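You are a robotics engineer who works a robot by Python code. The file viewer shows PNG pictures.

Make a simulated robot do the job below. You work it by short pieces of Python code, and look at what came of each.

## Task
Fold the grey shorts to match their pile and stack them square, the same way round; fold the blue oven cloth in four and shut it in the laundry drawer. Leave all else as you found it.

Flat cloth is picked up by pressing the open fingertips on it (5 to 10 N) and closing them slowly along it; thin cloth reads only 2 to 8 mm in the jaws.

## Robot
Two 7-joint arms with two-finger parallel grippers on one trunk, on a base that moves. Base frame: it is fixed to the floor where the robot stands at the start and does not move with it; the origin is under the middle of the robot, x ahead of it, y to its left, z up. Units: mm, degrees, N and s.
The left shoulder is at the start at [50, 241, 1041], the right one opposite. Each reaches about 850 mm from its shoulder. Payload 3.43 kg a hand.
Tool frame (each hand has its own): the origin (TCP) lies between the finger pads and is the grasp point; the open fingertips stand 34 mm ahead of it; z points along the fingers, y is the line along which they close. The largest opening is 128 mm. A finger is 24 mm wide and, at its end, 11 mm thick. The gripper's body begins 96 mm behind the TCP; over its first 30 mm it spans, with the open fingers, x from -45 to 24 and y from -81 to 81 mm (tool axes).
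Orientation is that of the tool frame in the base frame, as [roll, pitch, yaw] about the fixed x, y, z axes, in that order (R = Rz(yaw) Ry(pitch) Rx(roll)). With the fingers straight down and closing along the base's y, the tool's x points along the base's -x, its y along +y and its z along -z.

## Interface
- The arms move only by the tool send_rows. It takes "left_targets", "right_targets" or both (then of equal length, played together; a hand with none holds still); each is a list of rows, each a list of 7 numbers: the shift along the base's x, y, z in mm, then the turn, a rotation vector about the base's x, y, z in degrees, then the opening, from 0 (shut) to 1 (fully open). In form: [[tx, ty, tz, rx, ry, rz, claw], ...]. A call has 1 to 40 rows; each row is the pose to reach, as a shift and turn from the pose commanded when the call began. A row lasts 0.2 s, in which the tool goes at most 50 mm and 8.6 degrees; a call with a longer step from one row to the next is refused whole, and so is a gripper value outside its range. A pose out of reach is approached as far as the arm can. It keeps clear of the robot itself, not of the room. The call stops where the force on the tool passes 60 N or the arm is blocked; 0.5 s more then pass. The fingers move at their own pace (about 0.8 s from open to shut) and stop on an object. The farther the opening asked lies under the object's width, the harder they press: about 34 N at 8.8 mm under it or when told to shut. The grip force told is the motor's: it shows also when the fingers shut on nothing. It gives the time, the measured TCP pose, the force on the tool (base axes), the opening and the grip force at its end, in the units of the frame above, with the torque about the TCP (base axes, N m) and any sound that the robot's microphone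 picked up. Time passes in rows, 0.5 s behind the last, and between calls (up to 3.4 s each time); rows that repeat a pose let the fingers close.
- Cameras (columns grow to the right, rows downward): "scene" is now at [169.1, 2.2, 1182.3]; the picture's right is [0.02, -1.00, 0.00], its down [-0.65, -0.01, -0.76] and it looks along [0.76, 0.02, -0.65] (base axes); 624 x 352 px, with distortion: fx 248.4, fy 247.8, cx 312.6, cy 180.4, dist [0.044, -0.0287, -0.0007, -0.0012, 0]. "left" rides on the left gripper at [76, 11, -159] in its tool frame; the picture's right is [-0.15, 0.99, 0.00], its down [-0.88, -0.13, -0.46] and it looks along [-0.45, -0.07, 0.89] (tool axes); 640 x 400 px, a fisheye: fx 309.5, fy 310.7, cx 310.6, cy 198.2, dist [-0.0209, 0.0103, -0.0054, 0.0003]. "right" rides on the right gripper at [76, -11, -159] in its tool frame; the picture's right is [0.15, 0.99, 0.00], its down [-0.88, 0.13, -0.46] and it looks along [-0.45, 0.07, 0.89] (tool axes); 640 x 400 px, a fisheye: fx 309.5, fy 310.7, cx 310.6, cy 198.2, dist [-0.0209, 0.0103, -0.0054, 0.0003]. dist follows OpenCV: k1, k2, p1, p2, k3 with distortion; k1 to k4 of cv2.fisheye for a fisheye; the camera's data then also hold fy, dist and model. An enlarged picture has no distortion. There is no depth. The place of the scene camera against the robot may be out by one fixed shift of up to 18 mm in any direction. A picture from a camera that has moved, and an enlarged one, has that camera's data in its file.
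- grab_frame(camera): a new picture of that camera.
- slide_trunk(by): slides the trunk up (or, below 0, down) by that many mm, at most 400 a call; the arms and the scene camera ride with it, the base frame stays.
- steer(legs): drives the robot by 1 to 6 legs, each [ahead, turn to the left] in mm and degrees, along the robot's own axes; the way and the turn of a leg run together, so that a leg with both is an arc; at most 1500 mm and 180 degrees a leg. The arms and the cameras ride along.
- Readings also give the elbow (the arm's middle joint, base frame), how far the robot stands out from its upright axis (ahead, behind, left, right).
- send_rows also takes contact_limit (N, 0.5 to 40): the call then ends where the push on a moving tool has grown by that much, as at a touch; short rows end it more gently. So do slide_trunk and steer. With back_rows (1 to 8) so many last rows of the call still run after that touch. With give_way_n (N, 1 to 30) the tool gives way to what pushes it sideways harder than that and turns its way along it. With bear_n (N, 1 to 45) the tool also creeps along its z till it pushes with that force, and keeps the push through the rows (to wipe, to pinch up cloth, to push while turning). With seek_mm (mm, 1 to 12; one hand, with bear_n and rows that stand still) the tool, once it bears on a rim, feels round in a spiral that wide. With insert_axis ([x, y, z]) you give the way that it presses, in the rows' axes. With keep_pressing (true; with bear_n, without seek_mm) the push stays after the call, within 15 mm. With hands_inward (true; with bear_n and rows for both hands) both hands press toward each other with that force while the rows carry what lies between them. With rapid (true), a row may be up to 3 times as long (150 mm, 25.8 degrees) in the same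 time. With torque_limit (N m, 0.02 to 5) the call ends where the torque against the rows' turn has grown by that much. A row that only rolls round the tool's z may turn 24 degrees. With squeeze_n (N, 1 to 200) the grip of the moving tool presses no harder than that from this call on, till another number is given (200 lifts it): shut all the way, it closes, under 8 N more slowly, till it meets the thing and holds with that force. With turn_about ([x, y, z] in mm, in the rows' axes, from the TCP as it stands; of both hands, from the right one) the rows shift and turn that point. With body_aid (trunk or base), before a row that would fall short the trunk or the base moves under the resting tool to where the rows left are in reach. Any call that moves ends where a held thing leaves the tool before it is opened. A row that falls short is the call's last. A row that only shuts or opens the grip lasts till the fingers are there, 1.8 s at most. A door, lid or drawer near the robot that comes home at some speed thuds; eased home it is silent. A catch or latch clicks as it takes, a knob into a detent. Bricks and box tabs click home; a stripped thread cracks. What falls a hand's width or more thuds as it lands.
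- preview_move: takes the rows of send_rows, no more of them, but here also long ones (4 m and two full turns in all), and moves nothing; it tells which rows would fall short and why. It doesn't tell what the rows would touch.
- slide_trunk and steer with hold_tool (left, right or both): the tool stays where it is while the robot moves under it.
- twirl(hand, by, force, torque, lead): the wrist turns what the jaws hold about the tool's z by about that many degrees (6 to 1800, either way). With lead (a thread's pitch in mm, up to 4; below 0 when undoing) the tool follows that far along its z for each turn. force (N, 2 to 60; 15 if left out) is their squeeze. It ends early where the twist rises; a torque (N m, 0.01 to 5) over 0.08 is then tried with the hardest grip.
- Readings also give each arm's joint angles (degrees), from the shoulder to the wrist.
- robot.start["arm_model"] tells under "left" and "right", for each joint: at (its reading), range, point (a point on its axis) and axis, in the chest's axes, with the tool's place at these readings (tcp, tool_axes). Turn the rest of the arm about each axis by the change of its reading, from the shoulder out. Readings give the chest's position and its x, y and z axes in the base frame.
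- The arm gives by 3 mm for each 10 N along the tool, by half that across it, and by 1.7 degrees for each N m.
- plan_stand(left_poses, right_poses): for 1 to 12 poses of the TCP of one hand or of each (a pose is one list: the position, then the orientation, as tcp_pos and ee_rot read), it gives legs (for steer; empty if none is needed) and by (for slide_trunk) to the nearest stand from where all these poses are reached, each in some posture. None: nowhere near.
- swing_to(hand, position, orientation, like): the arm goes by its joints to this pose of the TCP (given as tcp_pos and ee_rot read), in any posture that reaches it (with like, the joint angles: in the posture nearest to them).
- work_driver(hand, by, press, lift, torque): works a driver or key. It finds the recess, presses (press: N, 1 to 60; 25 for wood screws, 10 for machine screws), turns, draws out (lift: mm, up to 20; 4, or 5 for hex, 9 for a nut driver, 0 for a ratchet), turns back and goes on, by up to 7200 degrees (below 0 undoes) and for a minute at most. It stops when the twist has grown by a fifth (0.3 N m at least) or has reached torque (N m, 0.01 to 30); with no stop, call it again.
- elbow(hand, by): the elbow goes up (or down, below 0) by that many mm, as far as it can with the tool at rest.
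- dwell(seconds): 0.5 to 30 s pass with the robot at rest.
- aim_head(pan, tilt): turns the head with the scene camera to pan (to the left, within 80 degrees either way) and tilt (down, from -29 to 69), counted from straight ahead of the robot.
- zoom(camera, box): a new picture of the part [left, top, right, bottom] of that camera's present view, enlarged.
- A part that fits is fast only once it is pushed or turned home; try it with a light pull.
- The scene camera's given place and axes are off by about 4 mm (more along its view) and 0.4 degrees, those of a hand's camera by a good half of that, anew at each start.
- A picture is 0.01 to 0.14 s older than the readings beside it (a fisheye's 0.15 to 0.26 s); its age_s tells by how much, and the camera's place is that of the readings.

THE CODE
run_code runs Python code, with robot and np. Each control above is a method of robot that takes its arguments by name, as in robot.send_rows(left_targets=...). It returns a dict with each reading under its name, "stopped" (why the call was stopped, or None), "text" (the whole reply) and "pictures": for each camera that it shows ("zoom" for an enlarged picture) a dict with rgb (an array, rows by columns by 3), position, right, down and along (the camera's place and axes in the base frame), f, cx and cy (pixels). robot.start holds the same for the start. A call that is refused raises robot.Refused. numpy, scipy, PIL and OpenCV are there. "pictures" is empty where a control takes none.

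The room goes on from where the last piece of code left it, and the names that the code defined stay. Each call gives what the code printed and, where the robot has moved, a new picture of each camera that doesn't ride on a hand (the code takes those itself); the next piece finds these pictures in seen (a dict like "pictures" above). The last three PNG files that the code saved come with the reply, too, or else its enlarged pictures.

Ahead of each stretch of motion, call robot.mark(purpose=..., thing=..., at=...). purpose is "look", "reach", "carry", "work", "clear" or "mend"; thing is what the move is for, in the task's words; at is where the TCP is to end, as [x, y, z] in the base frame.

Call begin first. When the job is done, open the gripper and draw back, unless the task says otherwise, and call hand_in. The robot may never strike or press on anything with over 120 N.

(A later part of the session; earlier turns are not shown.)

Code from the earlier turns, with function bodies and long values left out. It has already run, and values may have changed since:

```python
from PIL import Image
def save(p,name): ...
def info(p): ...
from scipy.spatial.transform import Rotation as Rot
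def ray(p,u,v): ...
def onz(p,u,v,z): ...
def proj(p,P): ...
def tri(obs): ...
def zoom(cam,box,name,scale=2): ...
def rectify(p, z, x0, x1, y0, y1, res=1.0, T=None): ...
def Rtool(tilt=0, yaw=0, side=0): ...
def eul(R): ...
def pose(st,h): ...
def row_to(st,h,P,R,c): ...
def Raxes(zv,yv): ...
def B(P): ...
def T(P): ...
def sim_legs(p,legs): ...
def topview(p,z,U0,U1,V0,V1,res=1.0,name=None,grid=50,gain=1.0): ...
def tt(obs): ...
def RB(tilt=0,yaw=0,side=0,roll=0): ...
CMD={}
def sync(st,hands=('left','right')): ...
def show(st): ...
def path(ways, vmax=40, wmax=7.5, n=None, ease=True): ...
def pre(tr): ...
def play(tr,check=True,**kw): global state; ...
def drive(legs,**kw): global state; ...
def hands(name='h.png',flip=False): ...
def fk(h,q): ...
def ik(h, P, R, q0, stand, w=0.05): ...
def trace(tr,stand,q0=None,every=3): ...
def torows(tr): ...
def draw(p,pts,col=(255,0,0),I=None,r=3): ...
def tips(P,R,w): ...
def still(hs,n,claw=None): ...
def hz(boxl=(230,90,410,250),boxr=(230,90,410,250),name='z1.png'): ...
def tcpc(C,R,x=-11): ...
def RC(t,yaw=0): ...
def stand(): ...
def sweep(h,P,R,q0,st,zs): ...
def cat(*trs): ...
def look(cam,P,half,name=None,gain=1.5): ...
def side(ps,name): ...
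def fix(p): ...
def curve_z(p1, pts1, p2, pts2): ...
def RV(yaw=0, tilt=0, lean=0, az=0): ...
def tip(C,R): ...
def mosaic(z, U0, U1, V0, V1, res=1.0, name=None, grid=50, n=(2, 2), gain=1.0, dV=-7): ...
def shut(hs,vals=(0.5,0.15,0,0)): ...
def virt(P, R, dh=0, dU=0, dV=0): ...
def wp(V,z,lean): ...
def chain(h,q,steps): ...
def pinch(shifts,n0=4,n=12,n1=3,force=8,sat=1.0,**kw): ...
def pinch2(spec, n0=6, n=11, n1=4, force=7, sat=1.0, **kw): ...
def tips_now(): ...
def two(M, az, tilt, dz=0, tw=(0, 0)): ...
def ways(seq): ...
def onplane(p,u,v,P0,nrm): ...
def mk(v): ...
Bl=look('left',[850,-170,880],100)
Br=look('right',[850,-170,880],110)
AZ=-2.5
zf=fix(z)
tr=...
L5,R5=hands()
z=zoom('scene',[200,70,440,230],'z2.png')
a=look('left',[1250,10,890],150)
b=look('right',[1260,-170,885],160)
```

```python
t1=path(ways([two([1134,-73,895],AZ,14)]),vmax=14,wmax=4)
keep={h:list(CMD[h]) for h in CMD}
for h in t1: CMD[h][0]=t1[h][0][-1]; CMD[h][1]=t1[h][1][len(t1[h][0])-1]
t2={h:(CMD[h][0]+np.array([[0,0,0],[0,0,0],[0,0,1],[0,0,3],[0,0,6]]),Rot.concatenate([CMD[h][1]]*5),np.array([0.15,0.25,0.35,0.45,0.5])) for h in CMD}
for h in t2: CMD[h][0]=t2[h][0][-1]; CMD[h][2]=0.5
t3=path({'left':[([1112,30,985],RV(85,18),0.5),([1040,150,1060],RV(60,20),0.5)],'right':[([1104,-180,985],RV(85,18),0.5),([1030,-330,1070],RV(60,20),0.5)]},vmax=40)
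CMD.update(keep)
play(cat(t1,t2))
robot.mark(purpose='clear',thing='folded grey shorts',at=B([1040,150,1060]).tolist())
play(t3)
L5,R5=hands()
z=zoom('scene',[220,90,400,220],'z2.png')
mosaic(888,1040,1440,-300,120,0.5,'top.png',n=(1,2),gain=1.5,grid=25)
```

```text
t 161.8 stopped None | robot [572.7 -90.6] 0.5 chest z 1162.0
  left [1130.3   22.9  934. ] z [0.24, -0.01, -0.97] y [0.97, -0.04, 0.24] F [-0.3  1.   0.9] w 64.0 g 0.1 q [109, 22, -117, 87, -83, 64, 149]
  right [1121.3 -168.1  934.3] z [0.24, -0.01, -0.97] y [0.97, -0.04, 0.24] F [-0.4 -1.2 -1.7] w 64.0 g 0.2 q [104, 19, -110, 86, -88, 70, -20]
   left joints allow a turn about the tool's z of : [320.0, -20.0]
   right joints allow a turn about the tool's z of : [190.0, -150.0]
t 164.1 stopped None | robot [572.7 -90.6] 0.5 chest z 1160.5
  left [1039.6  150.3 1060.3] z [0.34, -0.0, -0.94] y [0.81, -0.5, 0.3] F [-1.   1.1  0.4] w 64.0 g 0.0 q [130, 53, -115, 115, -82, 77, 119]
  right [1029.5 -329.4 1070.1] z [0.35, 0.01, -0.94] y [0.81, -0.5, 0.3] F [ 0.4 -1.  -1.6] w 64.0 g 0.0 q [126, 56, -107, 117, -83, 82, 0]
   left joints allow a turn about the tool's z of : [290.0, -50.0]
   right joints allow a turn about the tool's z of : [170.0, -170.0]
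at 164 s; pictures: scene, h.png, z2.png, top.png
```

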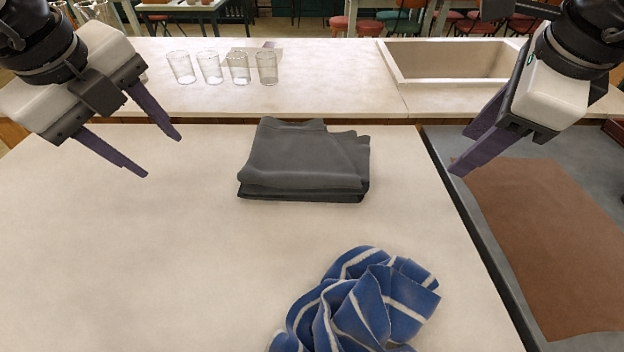

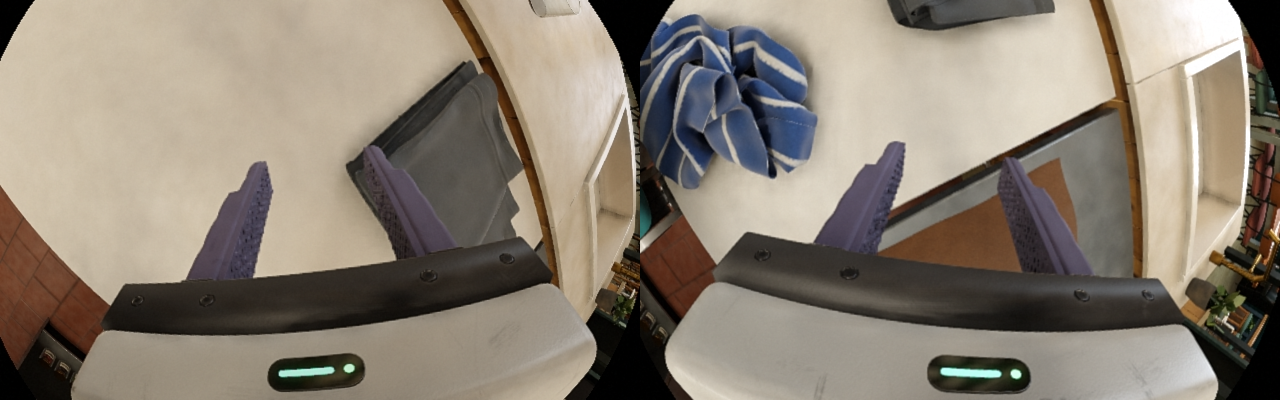

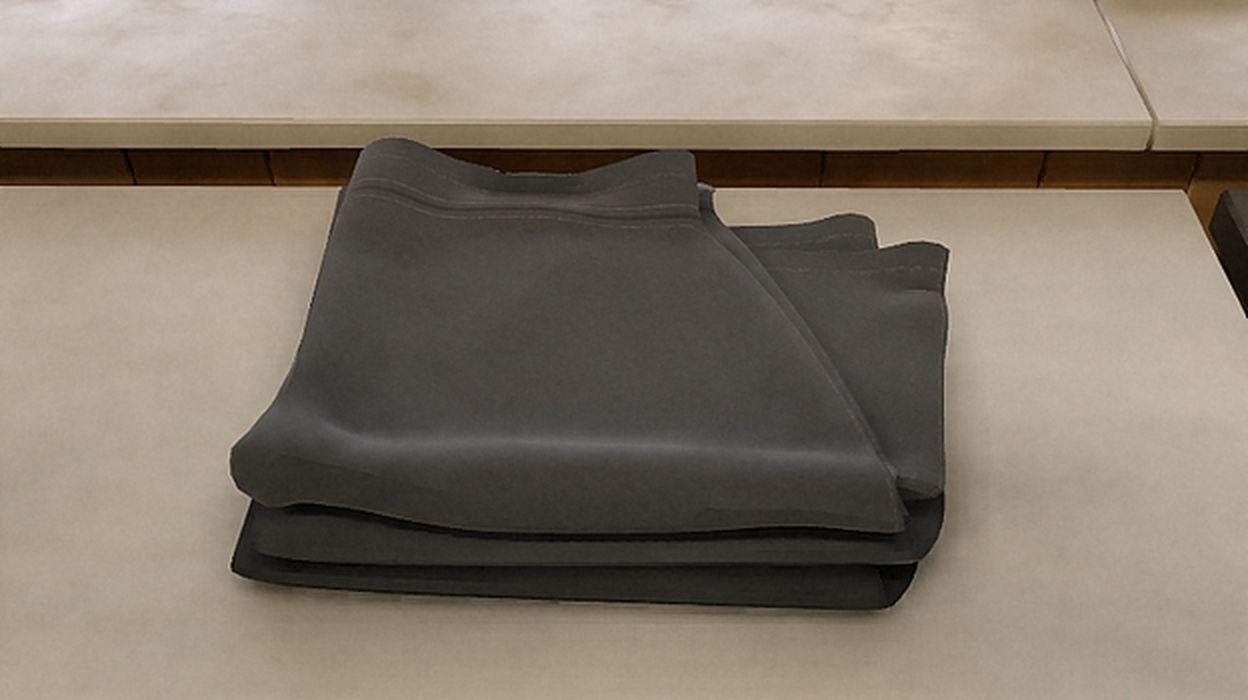

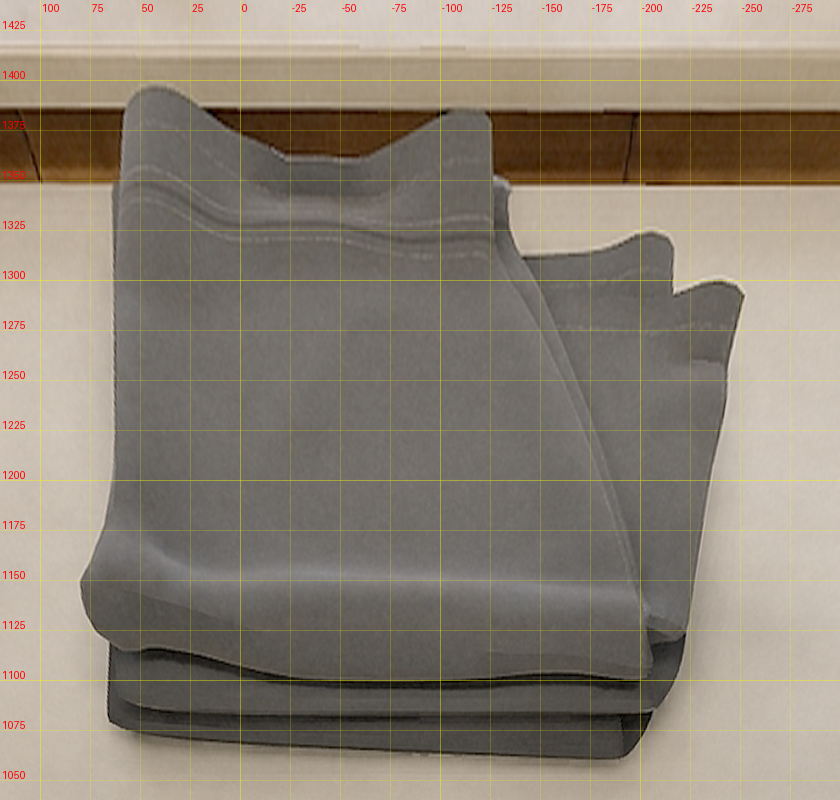

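```python
a=look('left',[1230,-20,890],120); b=robot.zoom(camera='right',box=[230,0,430,60])['pictures']['zoom']; b['im']=(255*(b['rgb']/255.)**(1/1.5)).astype(np.uint8); side([a,b],'z1.png')
zf=fix(z)
```

```text
at 164 s; pictures: z1.png
```

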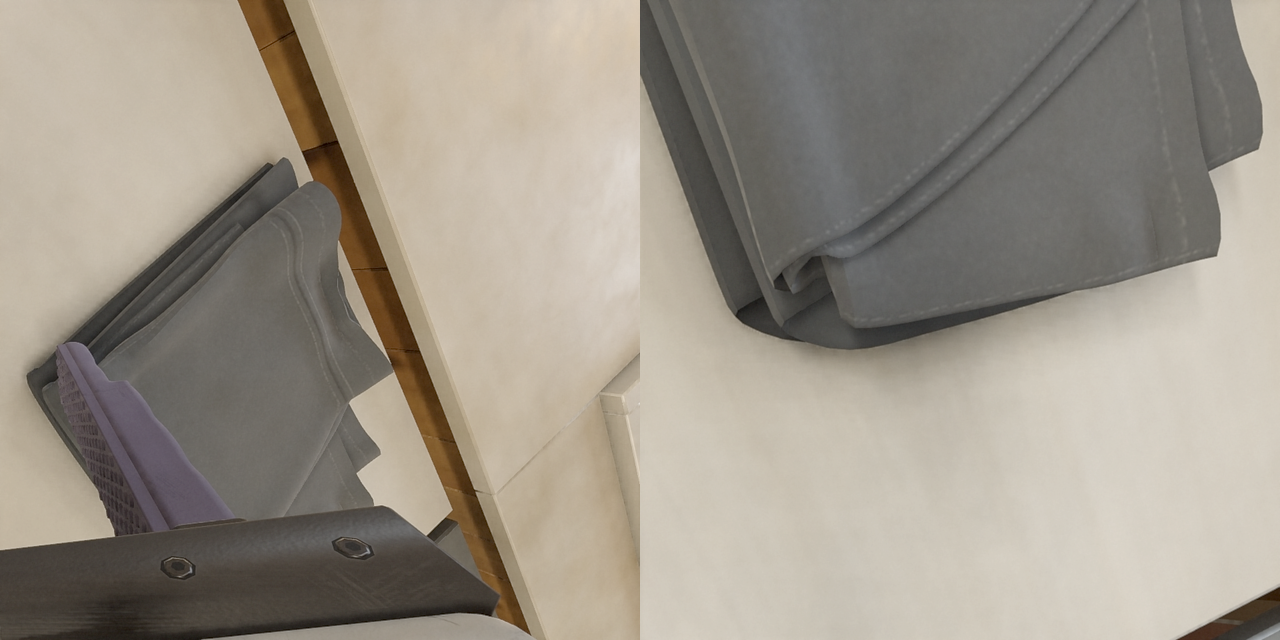

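```python
print('waist right',tt([(zf,694/2,153/2),(a,391,371)]))
print('waist left loop',tt([(zf,385/2,139/2),(a,340,215)]))
print('hem 1',tt([(zf,948/2,249/2),(b,1217-640,256)]),'hem 2',tt([(zf,872/2,220/2),(b,1259-640,148)]))
print('fold right',tt([(zf,903/2,530/2),(b,778-640,290)]),'inner leg corner',tt([(zf,938/2,495/2),(b,858-640,327)]))
print('pile top fold right',tt([(zf,912/2,563/2),(b,783-640,328)]))
```

```text
waist right (array([1340.5, -125.2,  914.5]), array([1., 1.]))
waist left loop (array([1332.6,   30.2,  930.3]), array([3.6, 3.6]))
hem 1 (array([1287.2, -249.9,  893.4]), array([1.5, 1.5])) hem 2 (array([1324.9, -217.9,  884.2]), array([1.2, 1.2]))
fold right (array([1101.9, -202.4,  889.2]), array([1.8, 1.8])) inner leg corner (array([1129.7, -222.3,  880.7]), array([1.8, 1.8]))
pile top fold right (array([1105.9, -210.5,  863.8]), array([1.6, 1.6]))
at 164 s; pictures: none, as the robot has not moved
```

```python
robot.mark(purpose='work',thing='grey shorts, pat flat on the pile',at=B(tcpc([1338,-26,888],RC(42))).tolist())
play(path({'left':[([1200,30,1020],RV(20,35),0.9),(tcpc([1338,-26,945],RC(42)),RC(42),1.0),(tcpc([1338,-26,905],RC(42)),RC(42),1.0)]},vmax=40))
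play(path({'left':[(tcpc([1338,-26,872],RC(42)),RC(42),1.0)]},n=6,ease=False),contact_limit=10)
a=look('left',[1338,-26,890],170); c=look('scene',[1280,-40,890],80); side([a,c],'z1.png')
```

```text
t 167.2 stopped None | robot [572.7 -90.6] 0.5 chest z 1161.2
  left [1323.2  -25.8  937.5] z [0.67, -0.0, -0.74] y [0.0, -1.0, 0.0] F [-1.5 -0.8  2. ] w 127.8 g 0.1 q [96, 2, -119, 47, -101, 45, 60]
  right [1029.7 -330.3 1070. ] z [0.35, 0.0, -0.94] y [0.81, -0.5, 0.3] F [ 0.2 -1.9 -1.2] w 64.0 g 0.0 q [126, 56, -107, 117, -83, 82, 0]
   left joints allow a turn about the tool's z of : [230.0, -110.0]
t 169.1 stopped stopped in row 6 (left hand): the force on the tool changed by as much as was asked; the commanded pose now lies on the row's line, as far along as the tool got | robot [572.7 -90.6] 0.5 chest z 1161.2
  left [1324.6  -25.7  920.2] z [0.68, -0.0, -0.74] y [0.0, -1.0, 0.01] F [-0.9  0.   4.7] w 127.8 g 0.1 q [94, 2, -120, 47, -103, 43, 61]
  right [1029.4 -330.3 1070.2] z [0.35, 0.0, -0.94] y [0.81, -0.5, 0.3] F [-0.1 -1.9 -1. ] w 64.0 g 0.0 q [126, 56, -107, 117, -83, 82, 0]
   left joints allow a turn about the tool's z of : [230.0, -110.0]
   stopped in row 6 (left hand) : the force on the tool changed by as much as was asked; the commanded pose now lies on the row's line, as far along as the tool got
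at 169 s; pictures: scene, z1.png
```

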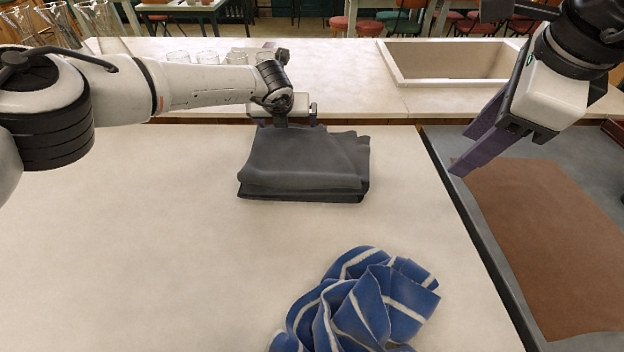

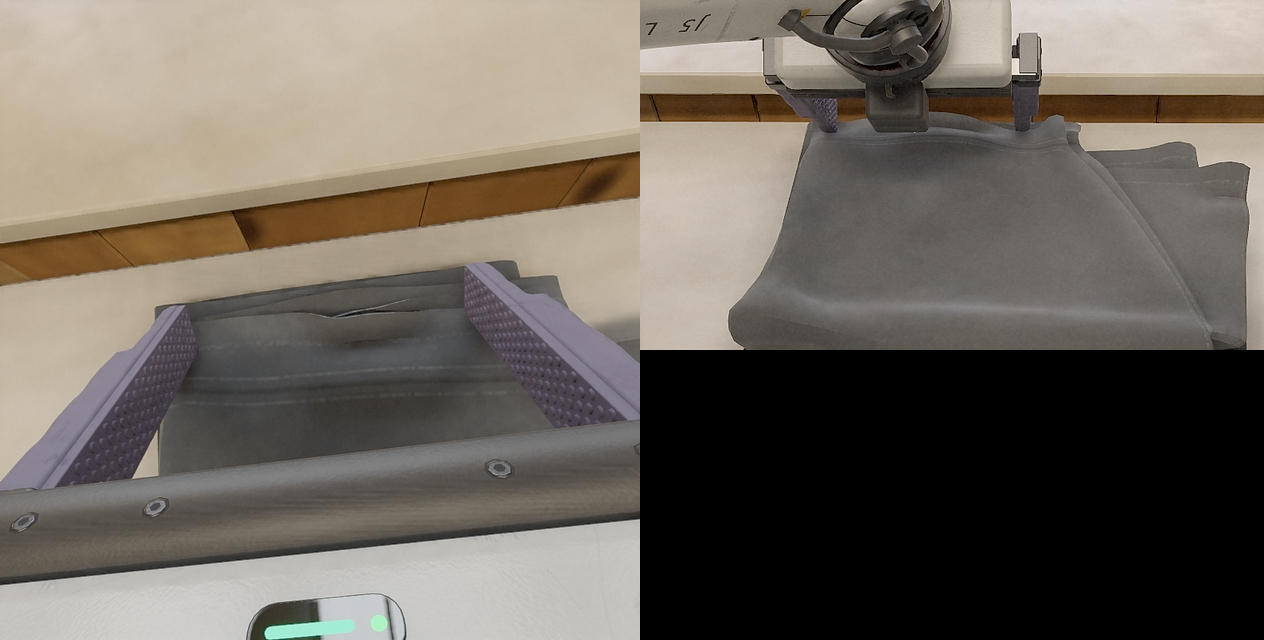

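```python
play(path({'left':[(tcpc([1330,-26,935],RC(42)),RC(42),1.0),(tcpc([1220,-26,960],RC(30)),RC(30),1.0),(tcpc([1125,-26,940],RC(12)),RC(12),1.0),(tcpc([1120,-26,903],RC(10)),RC(10),1.0)]},vmax=40))
play(path({'left':[(tcpc([1120,-26,872],RC(10)),RC(10),1.0)]},n=6,ease=False),contact_limit=10)
robot.mark(purpose='reach',thing='blue oven cloth, two corners',at=B([790,-15,890]).tolist())
play(path({'left':[([1110,-20,990],RC(8),1.0),([900,60,1040],RV(20,0),0.5)],
           'right':[([1020,-330,1068],RV(45,14),0.5),([930,-330,1060],RV(0,0),0.5)]},vmax=40))
state=robot.aim_head(pan=0,tilt=58)
L5,R5=hands()
z=zoom('scene',[220,40,400,170],'z2.png')
```

```text
t 171.5 stopped None | robot [572.7 -90.5] 0.5 chest z 1162.0
  left [1123.2  -26.2  937.4] z [0.16, 0.01, -0.99] y [-0.01, -1.0, -0.01] F [-0.5  1.2  0.3] w 127.8 g 0.0 q [105, 14, -112, 78, -79, 71, 60]
  right [1029.6 -330.3 1070.2] z [0.35, 0.0, -0.94] y [0.81, -0.5, 0.3] F [-0.1 -0.6 -0.8] w 64.0 g 0.2 q [126, 56, -107, 117, -83, 82, 0]
   left joints allow a turn about the tool's z of : [230.0, -110.0]
t 172.9 stopped stopped in row 5 (left hand): the force on the tool changed by as much as was asked; the commanded pose now lies on the row's line, as far along as the tool got | robot [572.7 -90.6] 0.5 chest z 1161.9
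  left [1123.5  -26.9  929.2] z [0.16, 0.01, -0.99] y [-0.01, -1.0, -0.01] F [-1.4  1.4  3.6] w 127.8 g 0.0 q [104, 14, -112, 78, -80, 70, 61]
  right [1029.3 -330.3 1070.2] z [0.35, 0.0, -0.94] y [0.81, -0.5, 0.3] F [ 0.2 -0.1 -0.8] w 64.0 g 0.0 q [126, 56, -107, 117, -83, 82, 0]
   left joints allow a turn about the tool's z of : [230.0, -110.0]
   stopped in row 5 (left hand) : the force on the tool changed by as much as was asked; the commanded pose now lies on the row's line, as far along as the tool got
t 175.6 stopped None | robot [572.7 -90.6] 0.5 chest z 1162.4
  left [ 899.9   60.9 1037.5] z [-0.0, -0.0, -1.0] y [0.35, -0.94, 0.0] F [-0.7 -0.2 -0.7] w 91.5 g 0.1 q [127, 42, -106, 126, -62, 82, 97]
  right [ 929.6 -330.7 1060.6] z [0.01, -0.0, -1.0] y [0.0, -1.0, 0.0] F [ 0.4 -0.6 -0.5] w 64.0 g 0.0 q [131, 57, -110, 121, -64, 92, 60]
   left joints allow a turn about the tool's z of : [280.0, -100.0]
   right joints allow a turn about the tool's z of : [120.0, -240.0]
at 177 s; pictures: scene, h.png, z2.png
```

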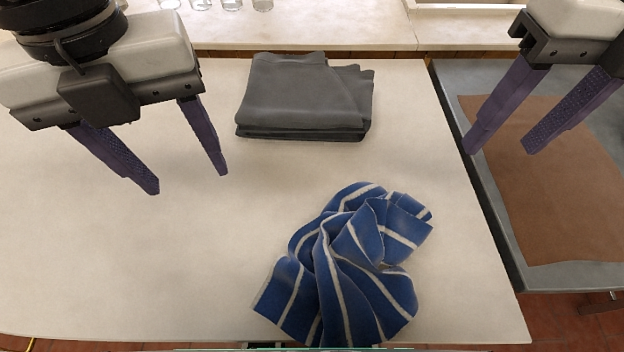

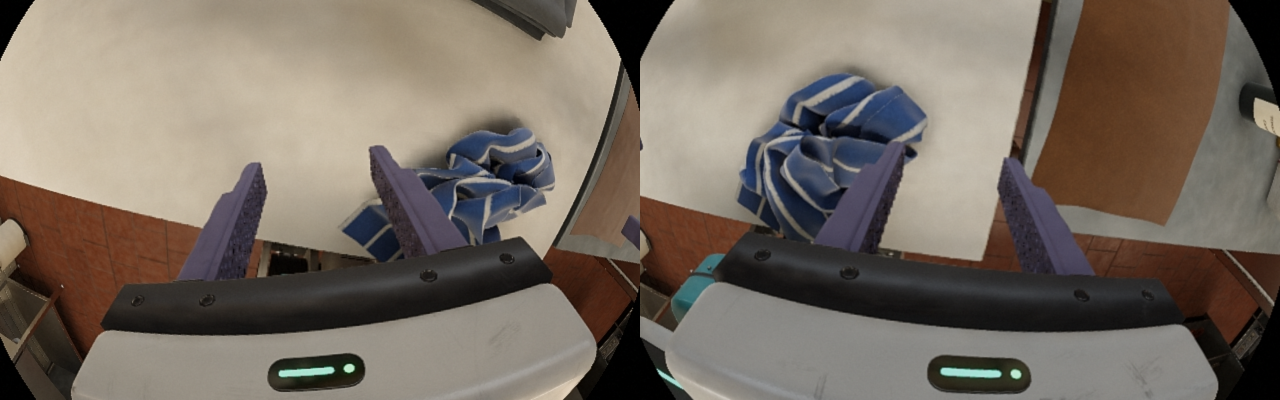

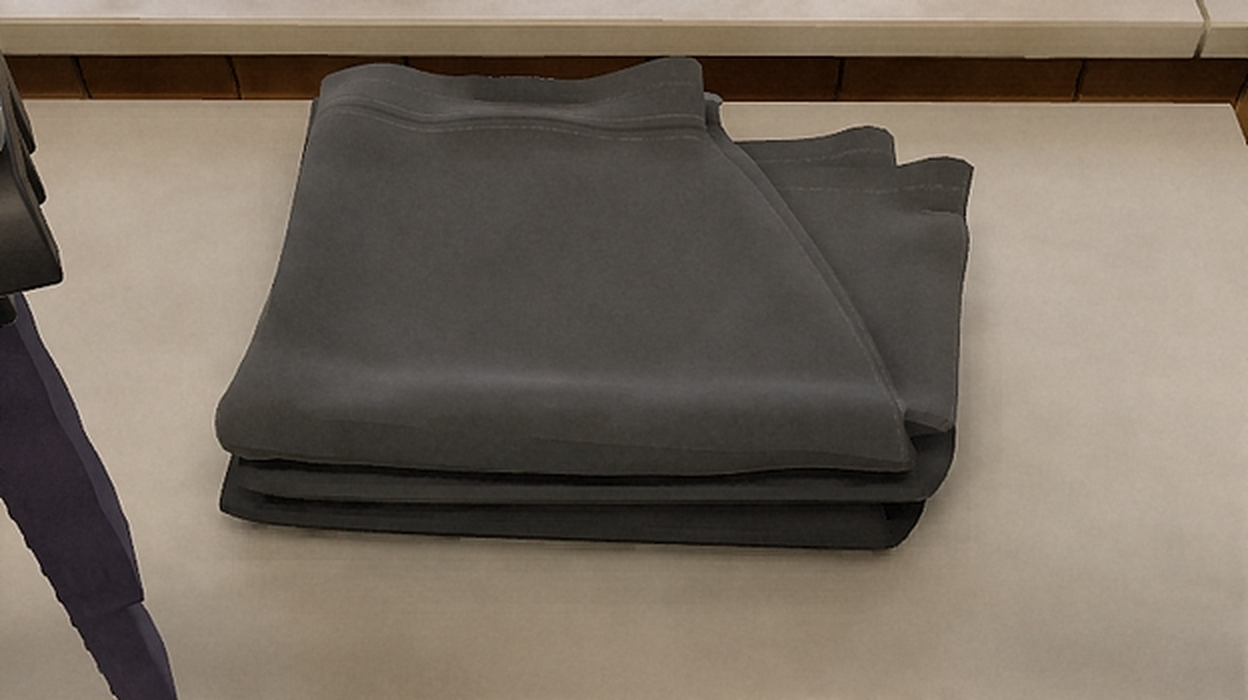

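```python
Cs=robot.zoom(camera='scene',box=[240,170,450,351])['pictures']['zoom']
print(Cs['rgb'].shape)
Cs['im']=(255*(Cs['rgb']/255.)**(1/1.3)).astype(np.uint8)
c1=look('scene',[930,-230,880],75,gain=1.3); c2=look('scene',[790,-150,870],95,gain=1.3)
Image.fromarray(np.vstack([c1['im'],c2['im']])).resize((1248,1400),Image.LANCZOS).save('z1.png')
Cl=look('left',[900,-200,880],85,gain=1.3); Cr=look('right',[900,-210,880],100,gain=1.3)
Image.fromarray(Cl['im']).resize((1100,1100),Image.LANCZOS).save('z2.png')
Image.fromarray(Cr['im']).resize((1100,1100),Image.LANCZOS).save('z3.png')
```

```text
(350, 624, 3)
at 177 s; pictures: z1.png, z2.png, z3.png
```

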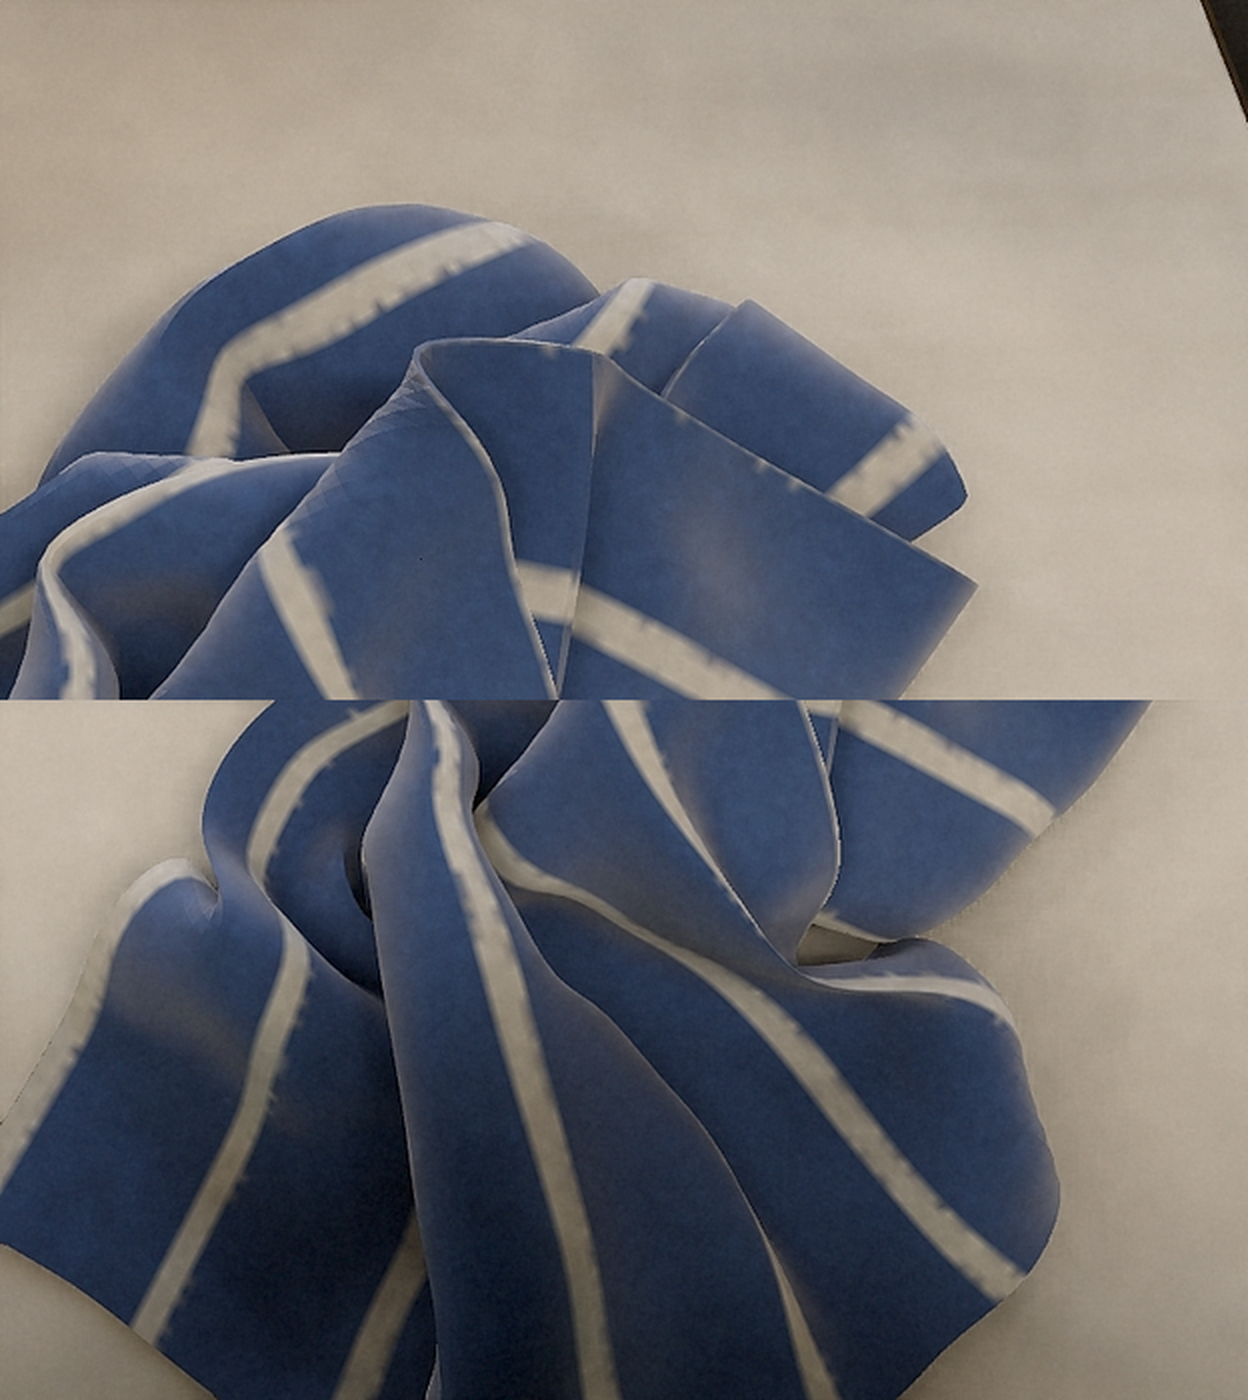

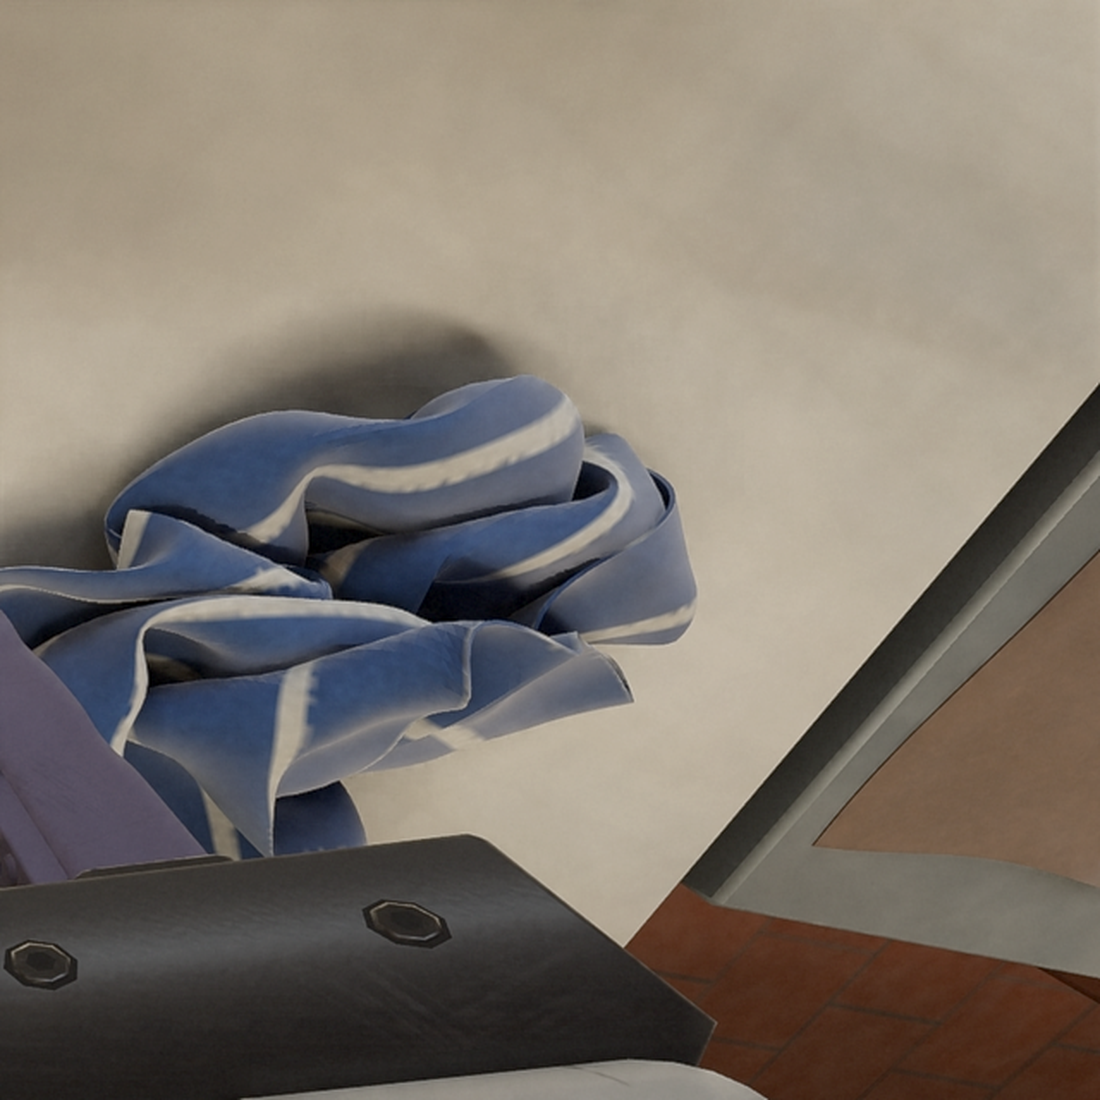

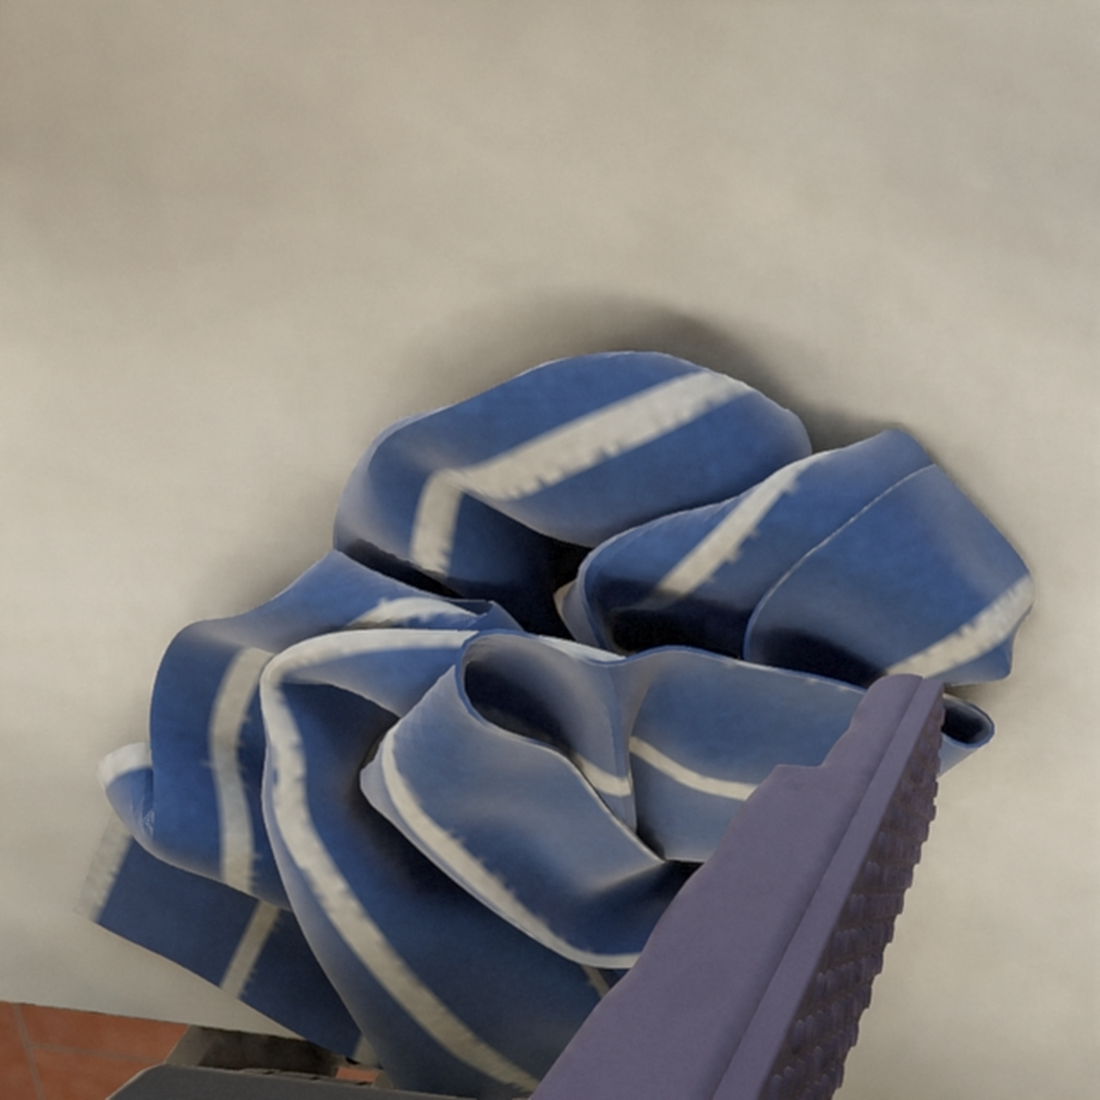

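```python
play(path({'right':[([880,-300,1010],RV(0,0),0.75)],'left':[([860,40,1000],RV(20,0),0.5)]},vmax=30),squeeze_n=200)
L5,R5=hands()
Cr=look('right',[835,-275,870],80,gain=1.6)
Image.fromarray(Cr['im']).resize((1100,1100),Image.LANCZOS).save('z3.png')
c2=look('scene',[830,-270,870],52,gain=1.6); Image.fromarray(c2['im']).resize((1248,700),Image.LANCZOS).save('z2.png')
```

```text
t 178.2 stopped None | robot [572.7 -90.6] 0.5 chest z 1161.7
  left [860.3  40.7 997.4] z [-0.0, -0.0, -1.0] y [0.35, -0.94, 0.0] F [-0.8  1.3  0.5] w 63.5 g 0.0 q [124, 39, -108, 134, -67, 75, 108]
  right [ 879.4 -300.1 1010.2] z [0.01, -0.01, -1.0] y [0.0, -1.0, 0.01] F [-0.1 -0.5 -0.4] w 96.0 g 0.1 q [129, 56, -112, 134, -68, 83, 72]
   left joints allow a turn about the tool's z of : [290.0, -100.0]
   right joints allow a turn about the tool's z of : [110.0, -250.0]
at 178 s; pictures: scene, h.png, z3.png, z2.png
```

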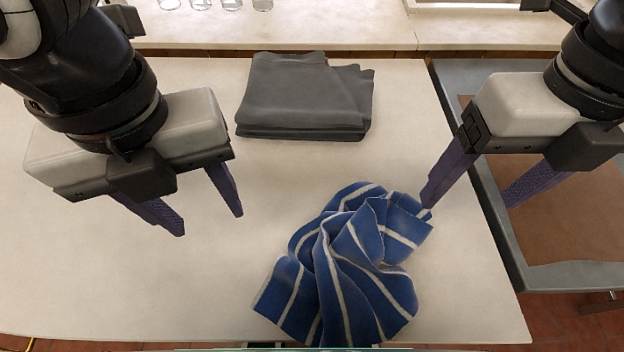

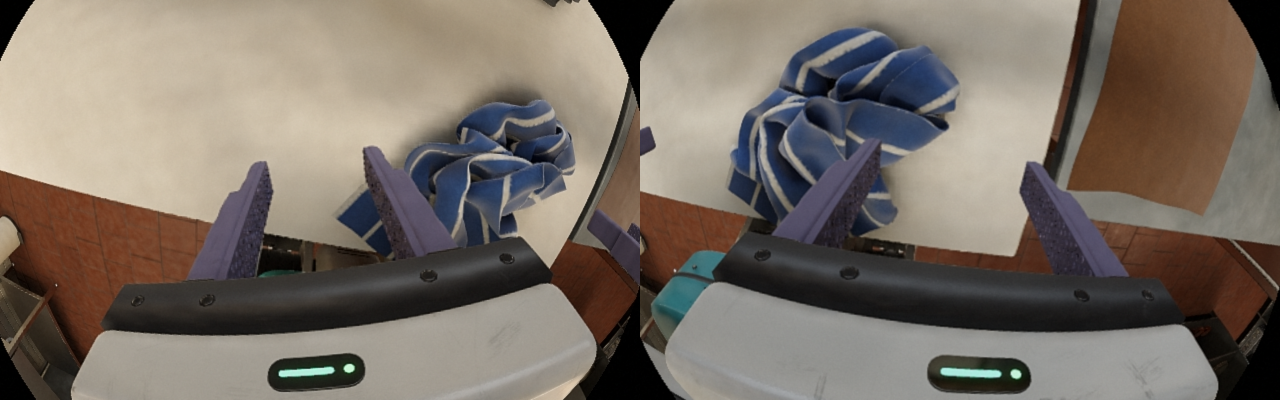

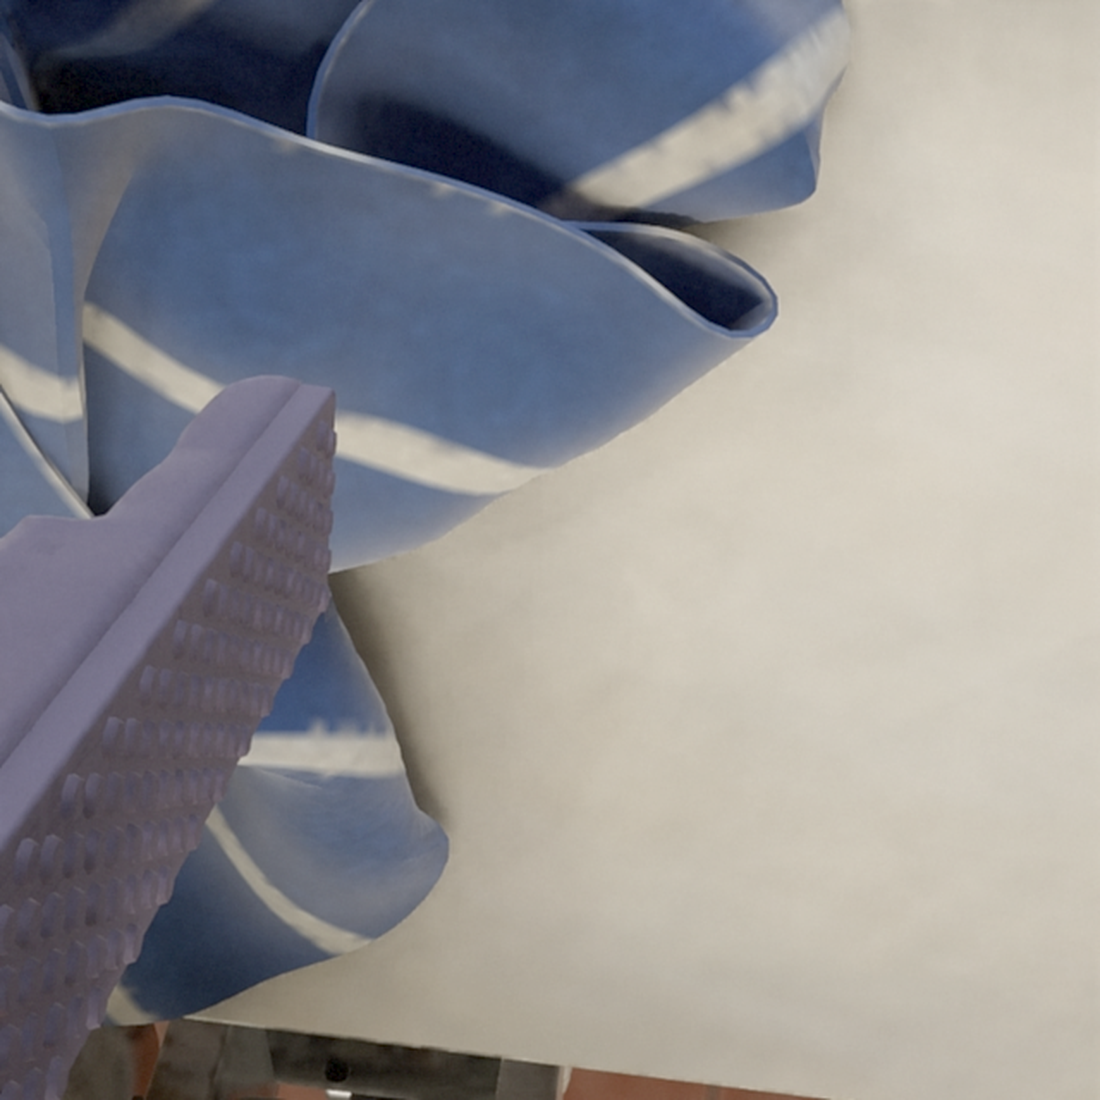

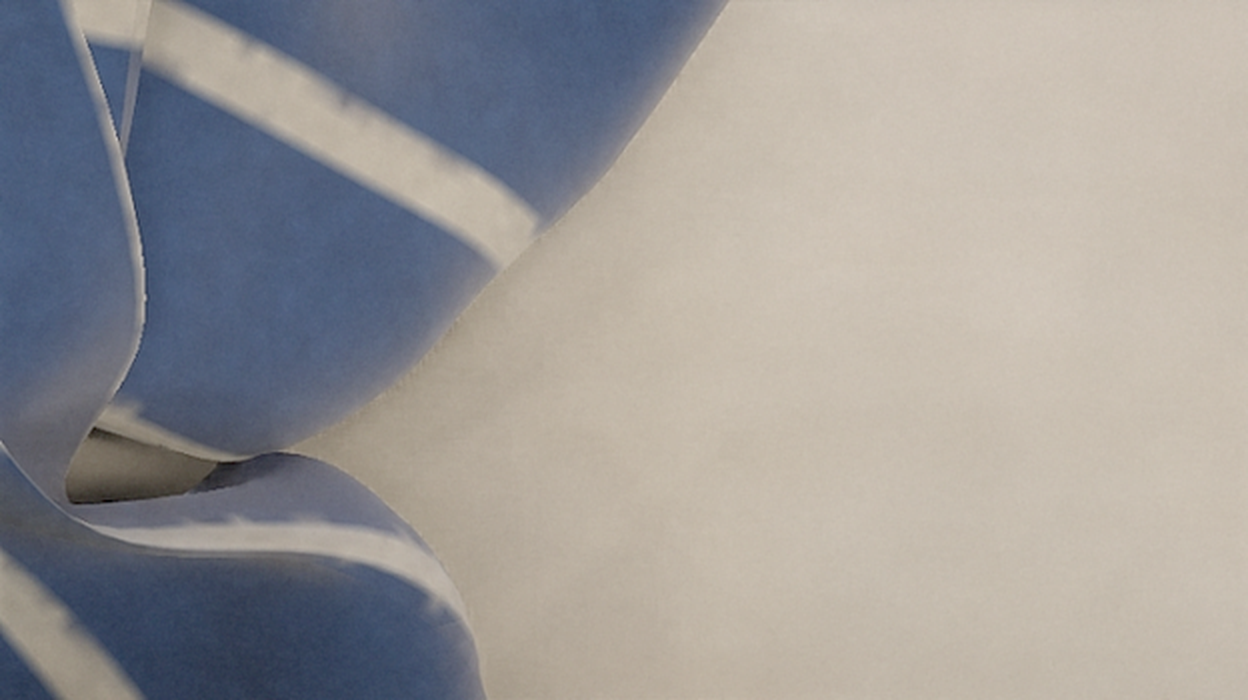

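```python
Cl=look('left',[835,-255,870],45,gain=1.6)
Image.fromarray(Cl['im']).resize((1100,1100),Image.LANCZOS).save('z3.png')
Image.fromarray(Br['im']).crop((200,380,460,620)).resize((1040,960),Image.LANCZOS).save('z2.png')
Image.fromarray(Bl['im']).crop((340,230,560,400)).resize((1100,850),Image.LANCZOS).save('z1.png')
```

```text
at 178 s; pictures: z3.png, z2.png, z1.png
```

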